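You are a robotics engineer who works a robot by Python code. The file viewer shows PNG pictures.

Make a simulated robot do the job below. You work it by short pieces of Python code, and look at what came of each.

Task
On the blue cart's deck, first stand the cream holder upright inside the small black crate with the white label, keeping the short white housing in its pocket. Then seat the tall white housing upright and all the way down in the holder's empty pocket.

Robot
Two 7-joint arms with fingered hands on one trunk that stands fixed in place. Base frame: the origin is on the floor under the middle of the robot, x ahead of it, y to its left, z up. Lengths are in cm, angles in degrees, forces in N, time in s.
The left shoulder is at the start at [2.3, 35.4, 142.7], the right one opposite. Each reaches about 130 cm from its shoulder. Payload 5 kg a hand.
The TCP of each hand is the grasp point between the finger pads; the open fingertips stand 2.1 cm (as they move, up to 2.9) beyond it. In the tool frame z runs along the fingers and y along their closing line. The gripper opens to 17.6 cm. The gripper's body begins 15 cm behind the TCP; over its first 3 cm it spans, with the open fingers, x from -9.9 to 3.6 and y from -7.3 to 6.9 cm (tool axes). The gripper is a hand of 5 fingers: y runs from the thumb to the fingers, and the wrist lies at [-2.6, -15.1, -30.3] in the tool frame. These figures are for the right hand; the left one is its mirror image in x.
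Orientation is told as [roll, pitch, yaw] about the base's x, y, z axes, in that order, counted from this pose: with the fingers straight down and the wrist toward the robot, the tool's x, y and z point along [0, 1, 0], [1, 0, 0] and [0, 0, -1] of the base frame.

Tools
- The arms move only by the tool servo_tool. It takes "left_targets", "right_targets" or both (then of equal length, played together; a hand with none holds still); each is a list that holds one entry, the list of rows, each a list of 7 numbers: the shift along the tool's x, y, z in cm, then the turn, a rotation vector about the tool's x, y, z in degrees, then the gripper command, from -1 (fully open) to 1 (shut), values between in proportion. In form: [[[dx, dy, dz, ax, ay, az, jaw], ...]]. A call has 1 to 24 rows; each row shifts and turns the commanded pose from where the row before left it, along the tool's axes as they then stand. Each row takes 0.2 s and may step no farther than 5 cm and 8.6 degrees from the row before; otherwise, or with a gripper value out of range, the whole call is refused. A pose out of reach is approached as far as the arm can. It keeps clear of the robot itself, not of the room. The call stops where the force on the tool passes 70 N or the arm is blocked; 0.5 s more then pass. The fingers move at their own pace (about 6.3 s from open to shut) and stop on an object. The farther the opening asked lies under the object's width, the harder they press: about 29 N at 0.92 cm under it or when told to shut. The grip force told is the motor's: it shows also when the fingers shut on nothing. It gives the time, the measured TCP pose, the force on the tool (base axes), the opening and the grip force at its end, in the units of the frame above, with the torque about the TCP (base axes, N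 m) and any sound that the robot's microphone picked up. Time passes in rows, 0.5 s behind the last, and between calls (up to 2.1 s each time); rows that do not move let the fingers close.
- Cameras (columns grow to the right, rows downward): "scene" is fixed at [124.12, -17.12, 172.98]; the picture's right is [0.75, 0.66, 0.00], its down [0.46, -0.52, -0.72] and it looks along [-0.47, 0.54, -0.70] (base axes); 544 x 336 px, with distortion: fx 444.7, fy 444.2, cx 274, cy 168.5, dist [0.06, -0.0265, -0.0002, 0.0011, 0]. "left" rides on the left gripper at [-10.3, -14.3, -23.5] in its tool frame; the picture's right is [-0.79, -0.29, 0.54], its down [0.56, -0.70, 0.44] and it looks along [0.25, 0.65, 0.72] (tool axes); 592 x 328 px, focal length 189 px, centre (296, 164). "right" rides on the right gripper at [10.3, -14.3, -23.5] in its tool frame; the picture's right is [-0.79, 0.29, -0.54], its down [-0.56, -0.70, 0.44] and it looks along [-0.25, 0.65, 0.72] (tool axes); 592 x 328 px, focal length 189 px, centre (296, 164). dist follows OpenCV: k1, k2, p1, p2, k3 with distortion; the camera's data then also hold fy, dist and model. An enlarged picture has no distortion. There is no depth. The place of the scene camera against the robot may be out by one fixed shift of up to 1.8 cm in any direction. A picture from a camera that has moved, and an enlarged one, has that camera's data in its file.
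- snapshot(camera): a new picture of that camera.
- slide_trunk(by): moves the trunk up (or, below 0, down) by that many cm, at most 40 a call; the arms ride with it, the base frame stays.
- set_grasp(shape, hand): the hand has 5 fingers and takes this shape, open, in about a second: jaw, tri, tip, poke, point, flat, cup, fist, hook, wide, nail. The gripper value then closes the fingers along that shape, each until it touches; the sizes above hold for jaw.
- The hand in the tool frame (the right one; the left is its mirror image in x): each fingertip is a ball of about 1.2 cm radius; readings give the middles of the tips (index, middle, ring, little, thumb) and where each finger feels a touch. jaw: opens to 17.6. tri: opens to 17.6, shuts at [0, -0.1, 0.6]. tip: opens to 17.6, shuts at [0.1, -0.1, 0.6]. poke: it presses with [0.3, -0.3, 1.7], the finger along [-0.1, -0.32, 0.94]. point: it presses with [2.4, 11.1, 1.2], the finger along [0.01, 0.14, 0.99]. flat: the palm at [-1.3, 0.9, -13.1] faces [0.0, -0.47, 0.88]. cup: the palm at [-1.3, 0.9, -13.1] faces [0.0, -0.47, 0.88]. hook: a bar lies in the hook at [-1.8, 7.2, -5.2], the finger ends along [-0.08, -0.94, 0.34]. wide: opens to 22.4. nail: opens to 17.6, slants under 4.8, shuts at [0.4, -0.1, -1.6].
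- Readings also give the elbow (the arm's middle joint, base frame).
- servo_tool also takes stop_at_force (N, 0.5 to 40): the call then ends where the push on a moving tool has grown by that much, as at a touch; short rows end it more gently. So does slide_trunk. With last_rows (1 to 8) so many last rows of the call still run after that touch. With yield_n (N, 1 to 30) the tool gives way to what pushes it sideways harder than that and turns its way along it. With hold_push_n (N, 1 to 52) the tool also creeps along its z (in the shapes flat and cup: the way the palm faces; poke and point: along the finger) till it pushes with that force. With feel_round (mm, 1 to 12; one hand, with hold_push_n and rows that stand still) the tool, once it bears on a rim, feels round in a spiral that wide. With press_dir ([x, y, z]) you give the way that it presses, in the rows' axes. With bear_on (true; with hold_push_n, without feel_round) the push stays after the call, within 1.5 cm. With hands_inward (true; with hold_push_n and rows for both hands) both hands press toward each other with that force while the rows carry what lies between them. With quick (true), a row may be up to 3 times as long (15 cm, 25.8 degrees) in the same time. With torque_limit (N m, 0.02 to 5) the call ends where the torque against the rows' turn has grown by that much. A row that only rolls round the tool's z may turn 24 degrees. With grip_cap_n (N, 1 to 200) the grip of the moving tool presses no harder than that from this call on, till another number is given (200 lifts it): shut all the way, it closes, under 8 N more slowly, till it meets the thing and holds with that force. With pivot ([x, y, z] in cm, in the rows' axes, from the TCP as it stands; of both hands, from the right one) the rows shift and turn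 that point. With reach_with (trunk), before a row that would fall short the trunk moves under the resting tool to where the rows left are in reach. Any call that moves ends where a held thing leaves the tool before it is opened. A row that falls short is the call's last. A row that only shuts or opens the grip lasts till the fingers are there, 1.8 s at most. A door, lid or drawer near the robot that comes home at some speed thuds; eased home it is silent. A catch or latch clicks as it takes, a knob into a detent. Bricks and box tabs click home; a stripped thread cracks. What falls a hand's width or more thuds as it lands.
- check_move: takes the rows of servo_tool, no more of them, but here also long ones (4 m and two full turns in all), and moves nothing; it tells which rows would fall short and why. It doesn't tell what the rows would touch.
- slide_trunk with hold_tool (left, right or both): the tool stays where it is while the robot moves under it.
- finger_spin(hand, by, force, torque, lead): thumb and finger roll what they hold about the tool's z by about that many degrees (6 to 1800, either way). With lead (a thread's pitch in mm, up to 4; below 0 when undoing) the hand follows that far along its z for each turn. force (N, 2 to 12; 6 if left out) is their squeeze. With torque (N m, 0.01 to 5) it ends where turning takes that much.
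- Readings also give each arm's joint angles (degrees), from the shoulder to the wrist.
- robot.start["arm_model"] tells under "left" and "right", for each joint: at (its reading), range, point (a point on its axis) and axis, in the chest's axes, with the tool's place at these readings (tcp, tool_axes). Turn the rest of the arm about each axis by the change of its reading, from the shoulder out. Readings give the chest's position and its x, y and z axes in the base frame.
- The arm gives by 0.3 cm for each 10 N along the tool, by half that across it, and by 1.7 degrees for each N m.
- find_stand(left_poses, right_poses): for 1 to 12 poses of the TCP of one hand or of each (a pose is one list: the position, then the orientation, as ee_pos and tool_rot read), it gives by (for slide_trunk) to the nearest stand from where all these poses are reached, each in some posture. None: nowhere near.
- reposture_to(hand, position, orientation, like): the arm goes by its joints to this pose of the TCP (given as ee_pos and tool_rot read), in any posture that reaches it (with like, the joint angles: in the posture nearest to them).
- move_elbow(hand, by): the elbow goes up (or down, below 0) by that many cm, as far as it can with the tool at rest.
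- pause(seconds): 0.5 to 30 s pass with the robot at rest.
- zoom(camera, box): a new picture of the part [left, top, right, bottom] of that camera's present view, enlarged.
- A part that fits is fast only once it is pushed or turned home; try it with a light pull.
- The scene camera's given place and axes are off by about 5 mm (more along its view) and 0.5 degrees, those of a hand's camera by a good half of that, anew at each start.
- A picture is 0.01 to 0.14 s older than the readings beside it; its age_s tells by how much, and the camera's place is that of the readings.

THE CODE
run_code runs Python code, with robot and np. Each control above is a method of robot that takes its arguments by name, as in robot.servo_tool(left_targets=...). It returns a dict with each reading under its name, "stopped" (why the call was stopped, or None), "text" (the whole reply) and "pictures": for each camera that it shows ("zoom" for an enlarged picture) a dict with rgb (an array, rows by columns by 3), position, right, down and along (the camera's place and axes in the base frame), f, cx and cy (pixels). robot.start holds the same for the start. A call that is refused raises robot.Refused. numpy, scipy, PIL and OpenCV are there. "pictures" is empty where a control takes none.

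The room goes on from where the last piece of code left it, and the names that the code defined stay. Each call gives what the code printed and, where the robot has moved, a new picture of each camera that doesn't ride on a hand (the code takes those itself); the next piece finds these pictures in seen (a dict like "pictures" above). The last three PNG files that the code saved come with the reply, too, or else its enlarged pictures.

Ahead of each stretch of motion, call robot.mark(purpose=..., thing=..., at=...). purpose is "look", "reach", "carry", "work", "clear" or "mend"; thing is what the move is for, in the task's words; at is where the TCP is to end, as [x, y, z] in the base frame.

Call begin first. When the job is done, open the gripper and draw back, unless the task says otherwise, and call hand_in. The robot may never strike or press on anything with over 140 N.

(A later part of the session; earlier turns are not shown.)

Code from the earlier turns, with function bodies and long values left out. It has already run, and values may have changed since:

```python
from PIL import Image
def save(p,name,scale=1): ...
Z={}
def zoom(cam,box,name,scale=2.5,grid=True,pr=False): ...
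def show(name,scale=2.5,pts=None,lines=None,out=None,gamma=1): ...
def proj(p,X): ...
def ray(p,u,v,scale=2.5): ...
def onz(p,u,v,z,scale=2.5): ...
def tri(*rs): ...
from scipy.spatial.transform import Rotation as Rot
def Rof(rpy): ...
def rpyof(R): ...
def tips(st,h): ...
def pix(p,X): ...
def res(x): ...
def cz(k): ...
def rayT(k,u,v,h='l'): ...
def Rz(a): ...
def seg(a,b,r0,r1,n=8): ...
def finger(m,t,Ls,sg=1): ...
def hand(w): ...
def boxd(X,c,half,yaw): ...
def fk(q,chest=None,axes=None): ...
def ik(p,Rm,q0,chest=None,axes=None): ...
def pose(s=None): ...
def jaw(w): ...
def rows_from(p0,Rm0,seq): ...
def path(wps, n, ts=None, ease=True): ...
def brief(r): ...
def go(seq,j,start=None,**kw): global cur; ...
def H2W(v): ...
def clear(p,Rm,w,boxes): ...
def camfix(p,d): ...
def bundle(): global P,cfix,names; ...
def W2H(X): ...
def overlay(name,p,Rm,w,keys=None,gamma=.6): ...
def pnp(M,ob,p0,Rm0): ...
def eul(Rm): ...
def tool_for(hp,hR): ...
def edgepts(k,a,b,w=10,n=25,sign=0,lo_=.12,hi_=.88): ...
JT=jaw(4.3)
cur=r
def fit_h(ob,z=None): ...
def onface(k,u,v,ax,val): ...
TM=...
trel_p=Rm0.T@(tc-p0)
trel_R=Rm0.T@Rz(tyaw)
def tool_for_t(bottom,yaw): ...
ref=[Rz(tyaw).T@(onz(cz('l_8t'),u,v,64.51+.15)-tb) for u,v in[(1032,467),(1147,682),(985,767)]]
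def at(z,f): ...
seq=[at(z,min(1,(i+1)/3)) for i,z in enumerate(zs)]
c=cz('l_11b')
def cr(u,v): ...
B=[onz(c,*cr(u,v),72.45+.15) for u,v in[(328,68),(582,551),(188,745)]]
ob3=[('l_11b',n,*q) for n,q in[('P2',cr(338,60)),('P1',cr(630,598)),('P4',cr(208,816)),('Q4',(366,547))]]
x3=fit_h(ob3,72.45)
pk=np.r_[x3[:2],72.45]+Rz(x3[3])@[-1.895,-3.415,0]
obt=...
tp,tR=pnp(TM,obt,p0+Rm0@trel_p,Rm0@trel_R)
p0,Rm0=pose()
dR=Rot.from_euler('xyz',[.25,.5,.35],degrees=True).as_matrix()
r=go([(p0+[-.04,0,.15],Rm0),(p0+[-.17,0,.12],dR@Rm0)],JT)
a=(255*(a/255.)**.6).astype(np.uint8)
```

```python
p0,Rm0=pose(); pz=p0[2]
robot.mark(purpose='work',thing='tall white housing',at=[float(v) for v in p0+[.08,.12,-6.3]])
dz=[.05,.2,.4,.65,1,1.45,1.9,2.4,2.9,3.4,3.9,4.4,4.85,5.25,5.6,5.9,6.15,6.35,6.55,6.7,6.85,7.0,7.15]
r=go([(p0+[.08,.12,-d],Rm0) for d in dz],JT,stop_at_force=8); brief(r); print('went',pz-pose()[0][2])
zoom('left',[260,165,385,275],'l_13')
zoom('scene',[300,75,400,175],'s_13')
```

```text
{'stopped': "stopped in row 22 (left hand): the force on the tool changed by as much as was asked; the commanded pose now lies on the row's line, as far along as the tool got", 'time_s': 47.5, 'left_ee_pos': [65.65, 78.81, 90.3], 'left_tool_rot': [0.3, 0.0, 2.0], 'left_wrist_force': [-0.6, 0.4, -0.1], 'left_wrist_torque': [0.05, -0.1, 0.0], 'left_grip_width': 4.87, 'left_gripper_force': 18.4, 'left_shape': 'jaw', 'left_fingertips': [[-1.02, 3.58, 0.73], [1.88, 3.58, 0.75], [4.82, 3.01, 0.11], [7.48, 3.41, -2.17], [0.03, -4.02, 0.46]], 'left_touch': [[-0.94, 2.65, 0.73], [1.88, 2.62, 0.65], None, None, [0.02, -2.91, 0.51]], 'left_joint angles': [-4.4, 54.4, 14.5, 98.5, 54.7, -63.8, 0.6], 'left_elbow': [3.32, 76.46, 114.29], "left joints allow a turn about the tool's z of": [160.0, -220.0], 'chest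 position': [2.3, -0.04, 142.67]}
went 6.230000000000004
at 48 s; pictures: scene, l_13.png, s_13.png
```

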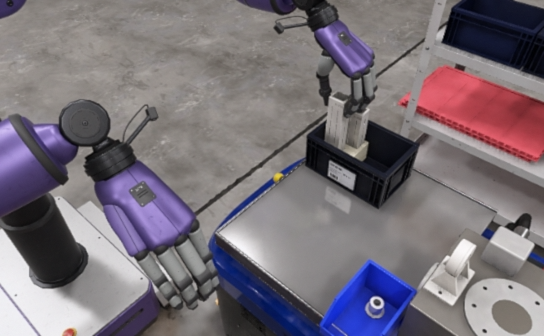

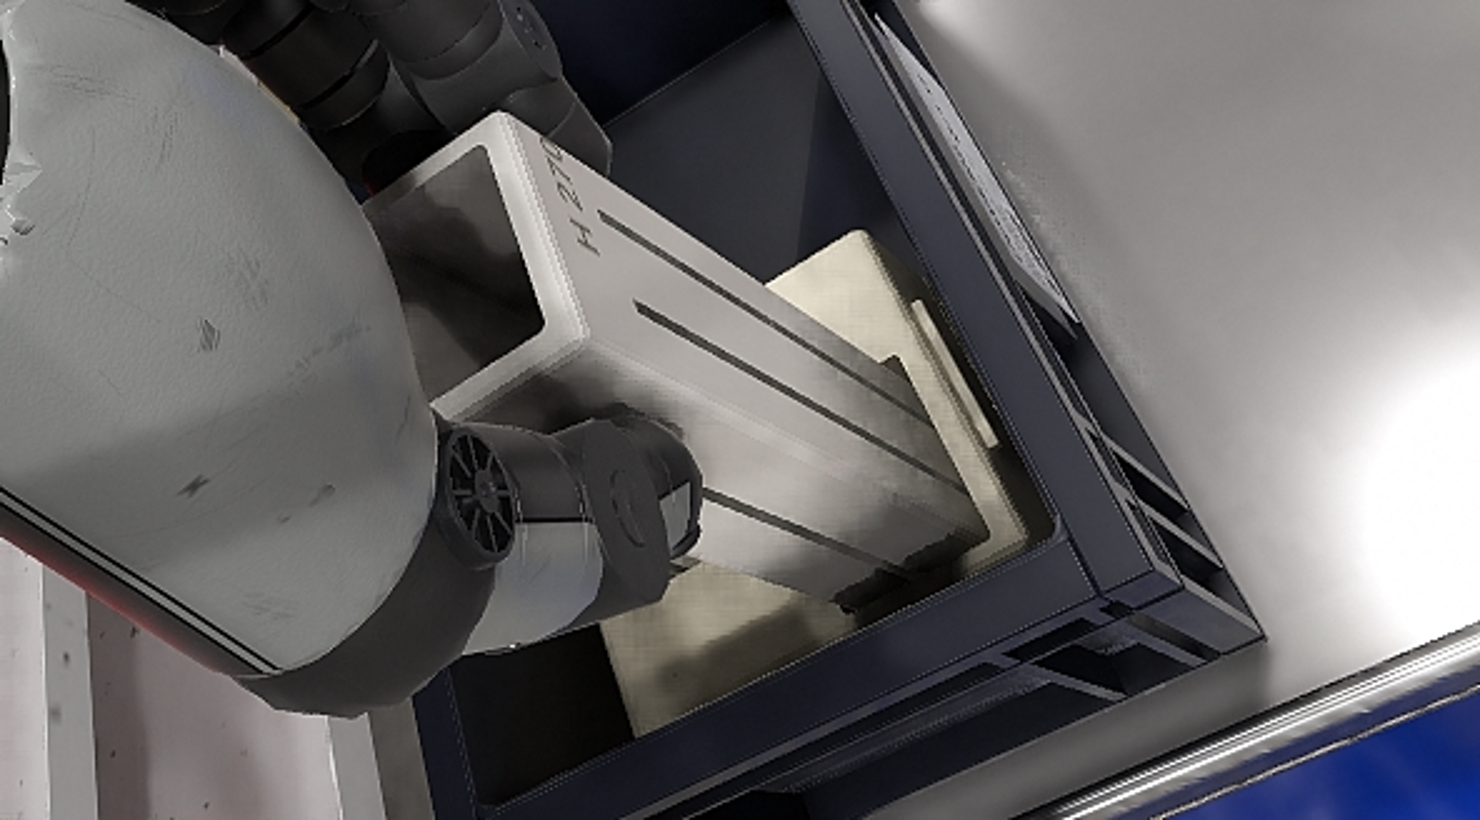

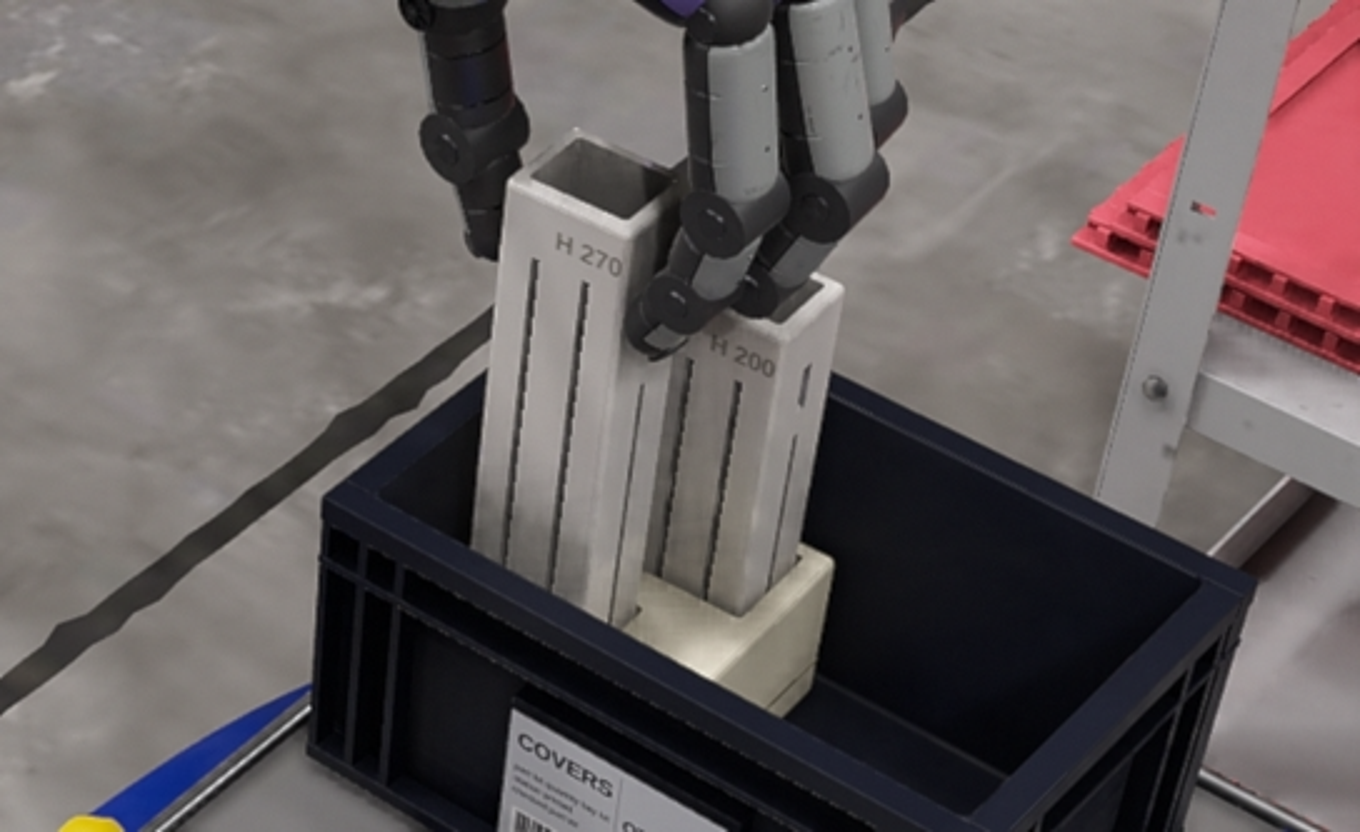

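```python
p0,Rm0=pose()
end=np.array([55.,74.,105.])
robot.mark(purpose='clear',thing='tall white housing',at=[float(v) for v in end])
r=robot.servo_tool(left_targets=[[[0,0,0,0,0,0,jaw(8.5)]]]); cur=r; brief(r)
if r['left_grip_width']>7.3:
    p0,Rm0=pose()
    seq=path([(p0,Rm0),(p0+[0,0,5.5],Rm0),(p0+[-2,-1,10.5],Rm0),(end,Rm0)],14)
    r=go(seq,-1.0); brief(r)
zoom('left',[230,120,370,240],'l_14')
zoom('scene',[300,75,400,175],'s_14')
s=robot.snapshot(camera='scene')['pictures']['scene']; save(s,'scene_end.png',2.5)
```

```text
{'stopped': None, 'time_s': 48.9, 'left_ee_pos': [65.63, 78.78, 90.32], 'left_tool_rot': [0.3, 0.0, 2.0], 'left_wrist_force': [0.3, -0.2, -0.4], 'left_mean force': [0.01, -0.11, -0.26], 'left_wrist_torque': [-0.03, 0.01, 0.0], 'left_grip_width': 8.24, 'left_gripper_force': 0.0, 'left_shape': 'jaw', 'left_fingertips': [[-1.02, 5.33, 0.76], [1.92, 5.34, 0.65], [4.79, 5.62, 0.07], [7.49, 5.92, -2.15], [-0.01, -5.56, 0.58]], 'left_joint angles': [-4.5, 54.4, 14.5, 98.6, 54.7, -63.8, 0.6], 'left_elbow': [3.32, 76.46, 114.29], "left joints allow a turn about the tool's z of": [160.0, -220.0], 'chest position': [2.31, -0.03, 142.67]}
{'stopped': None, 'time_s': 52.7, 'left_ee_pos': [54.96, 74.09, 104.93], 'left_tool_rot': [0.4, 0.1, 2.1], 'left_wrist_force': [-0.1, -0.6, -0.1], 'left_wrist_torque': [0.01, 0.05, 0.03], 'left_grip_width': 17.43, 'left_gripper_force': 0.1, 'left_shape': 'jaw', 'left_fingertips': [[-1.15, 9.91, 0.59], [1.89, 10.02, 0.7], [4.85, 10.09, 0.04], [7.34, 9.38, -3.04], [0.01, -10.09, 0.41]], 'left_joint angles': [-17.2, 53.7, 37.5, 120.1, 59.4, -81.0, 7.1], 'left_elbow': [-3.42, 76.9, 115.47], "left joints allow a turn about the tool's z of": [190.0, -80.0], 'chest position': [2.31, -0.02, 142.67]}
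at 53 s; pictures: scene, l_14.png, s_14.png, scene_end.png
```

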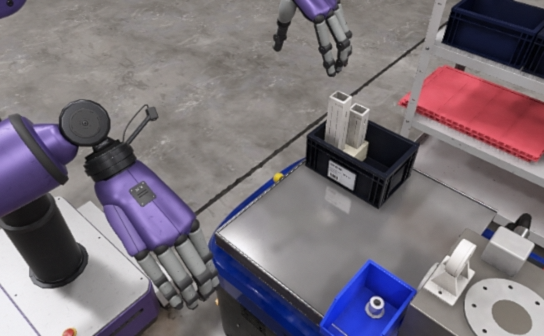

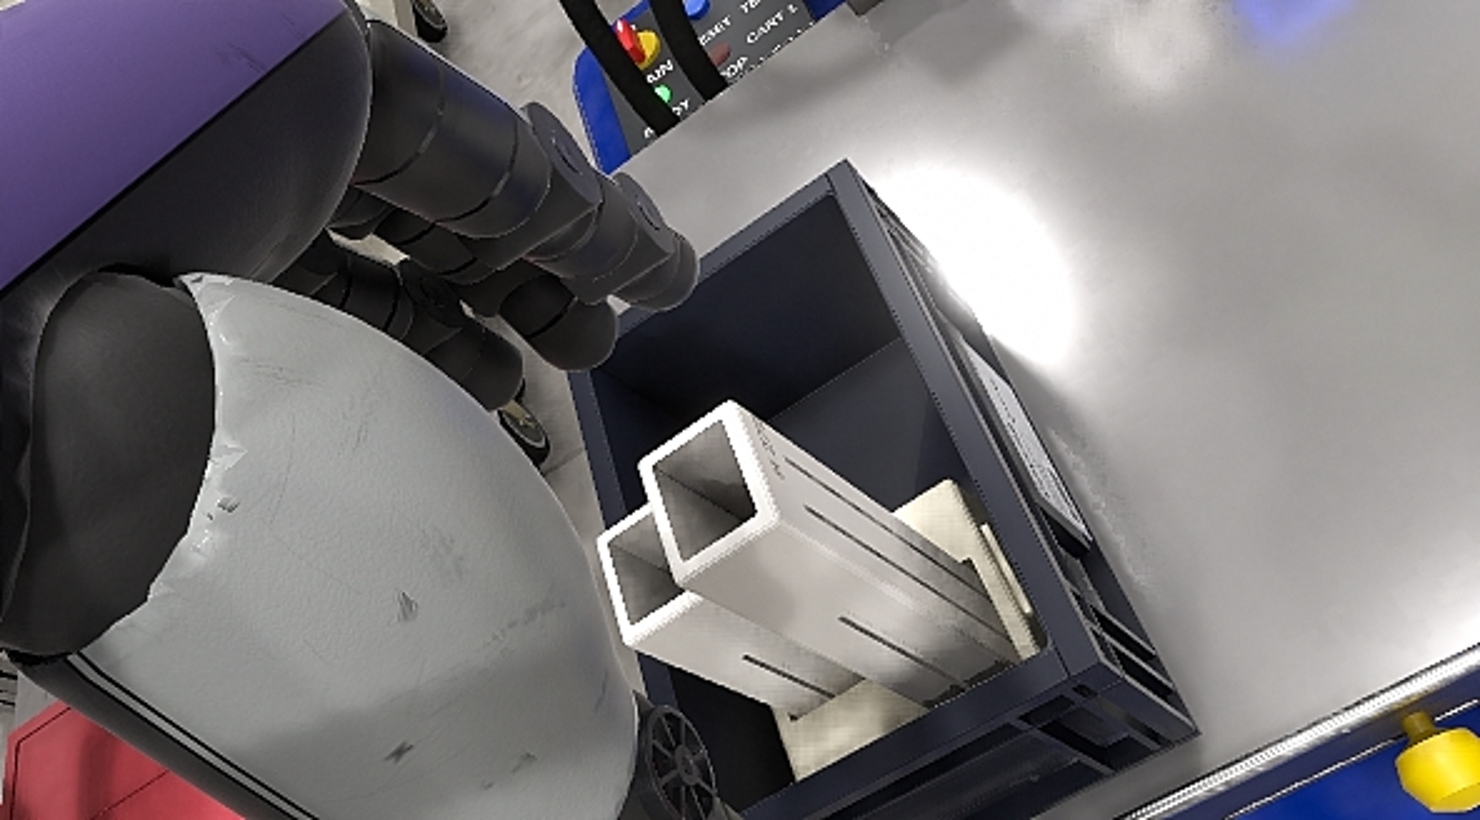

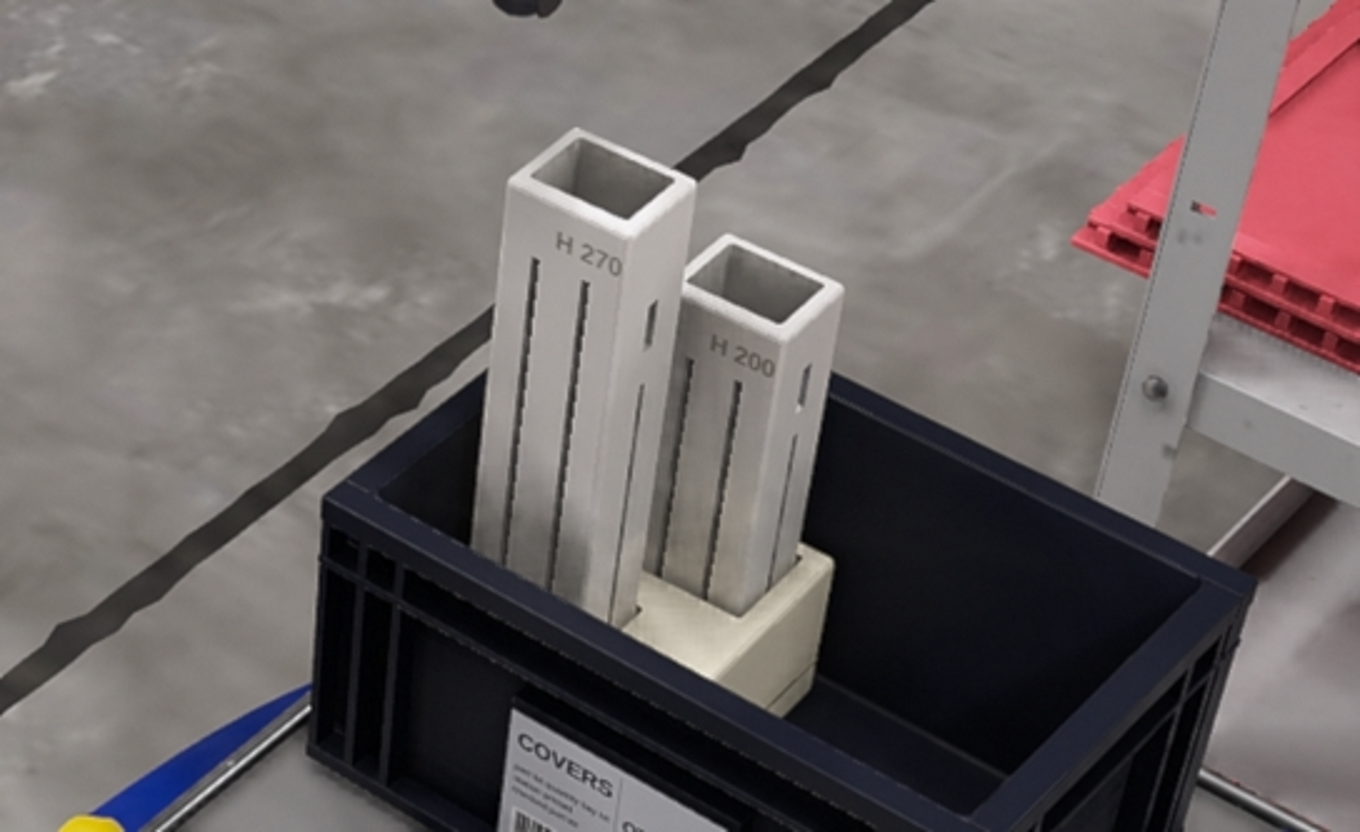

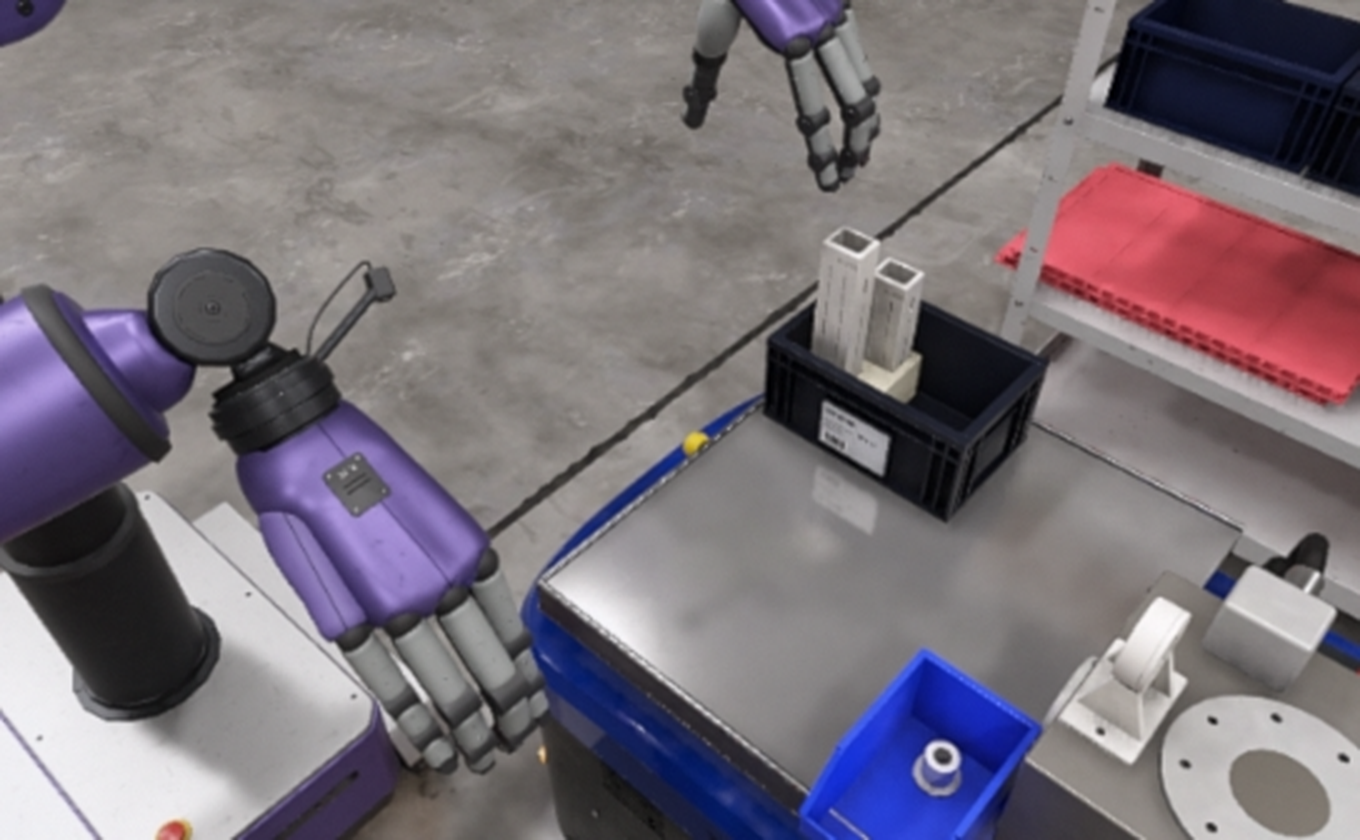

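```python
for n,a,b in [('tall u1',(528,177),(757,513)),('tall u2',(627,221),(721,416)),('tall u3',(677,180),(651,468)),('tall u4',(579,136),(682,565)),('short u3',(826,286),(607,546)),('short u4',(733,244),(632,624))]:
    print(n,*tri(ray(cz('s_14'),*a),ray(cz('l_14'),*b)))
```

```text
tall u1 [63.5  77.57 93.52] [0.17, 0.17]
tall u2 [67.76 77.68 93.57] [0.14, 0.14]
tall u3 [67.59 81.04 93.46] [0.13, 0.13]
tall u4 [63.35 80.89 93.48] [0.14, 0.14]
short u3 [70.73 87.92 86.31] [0.13, 0.13]
short u4 [66.66 87.58 86.45] [0.12, 0.12]
at 53 s; pictures: none, as the robot has not moved
```

Request:
hand_in()

```text
Handed in.
```

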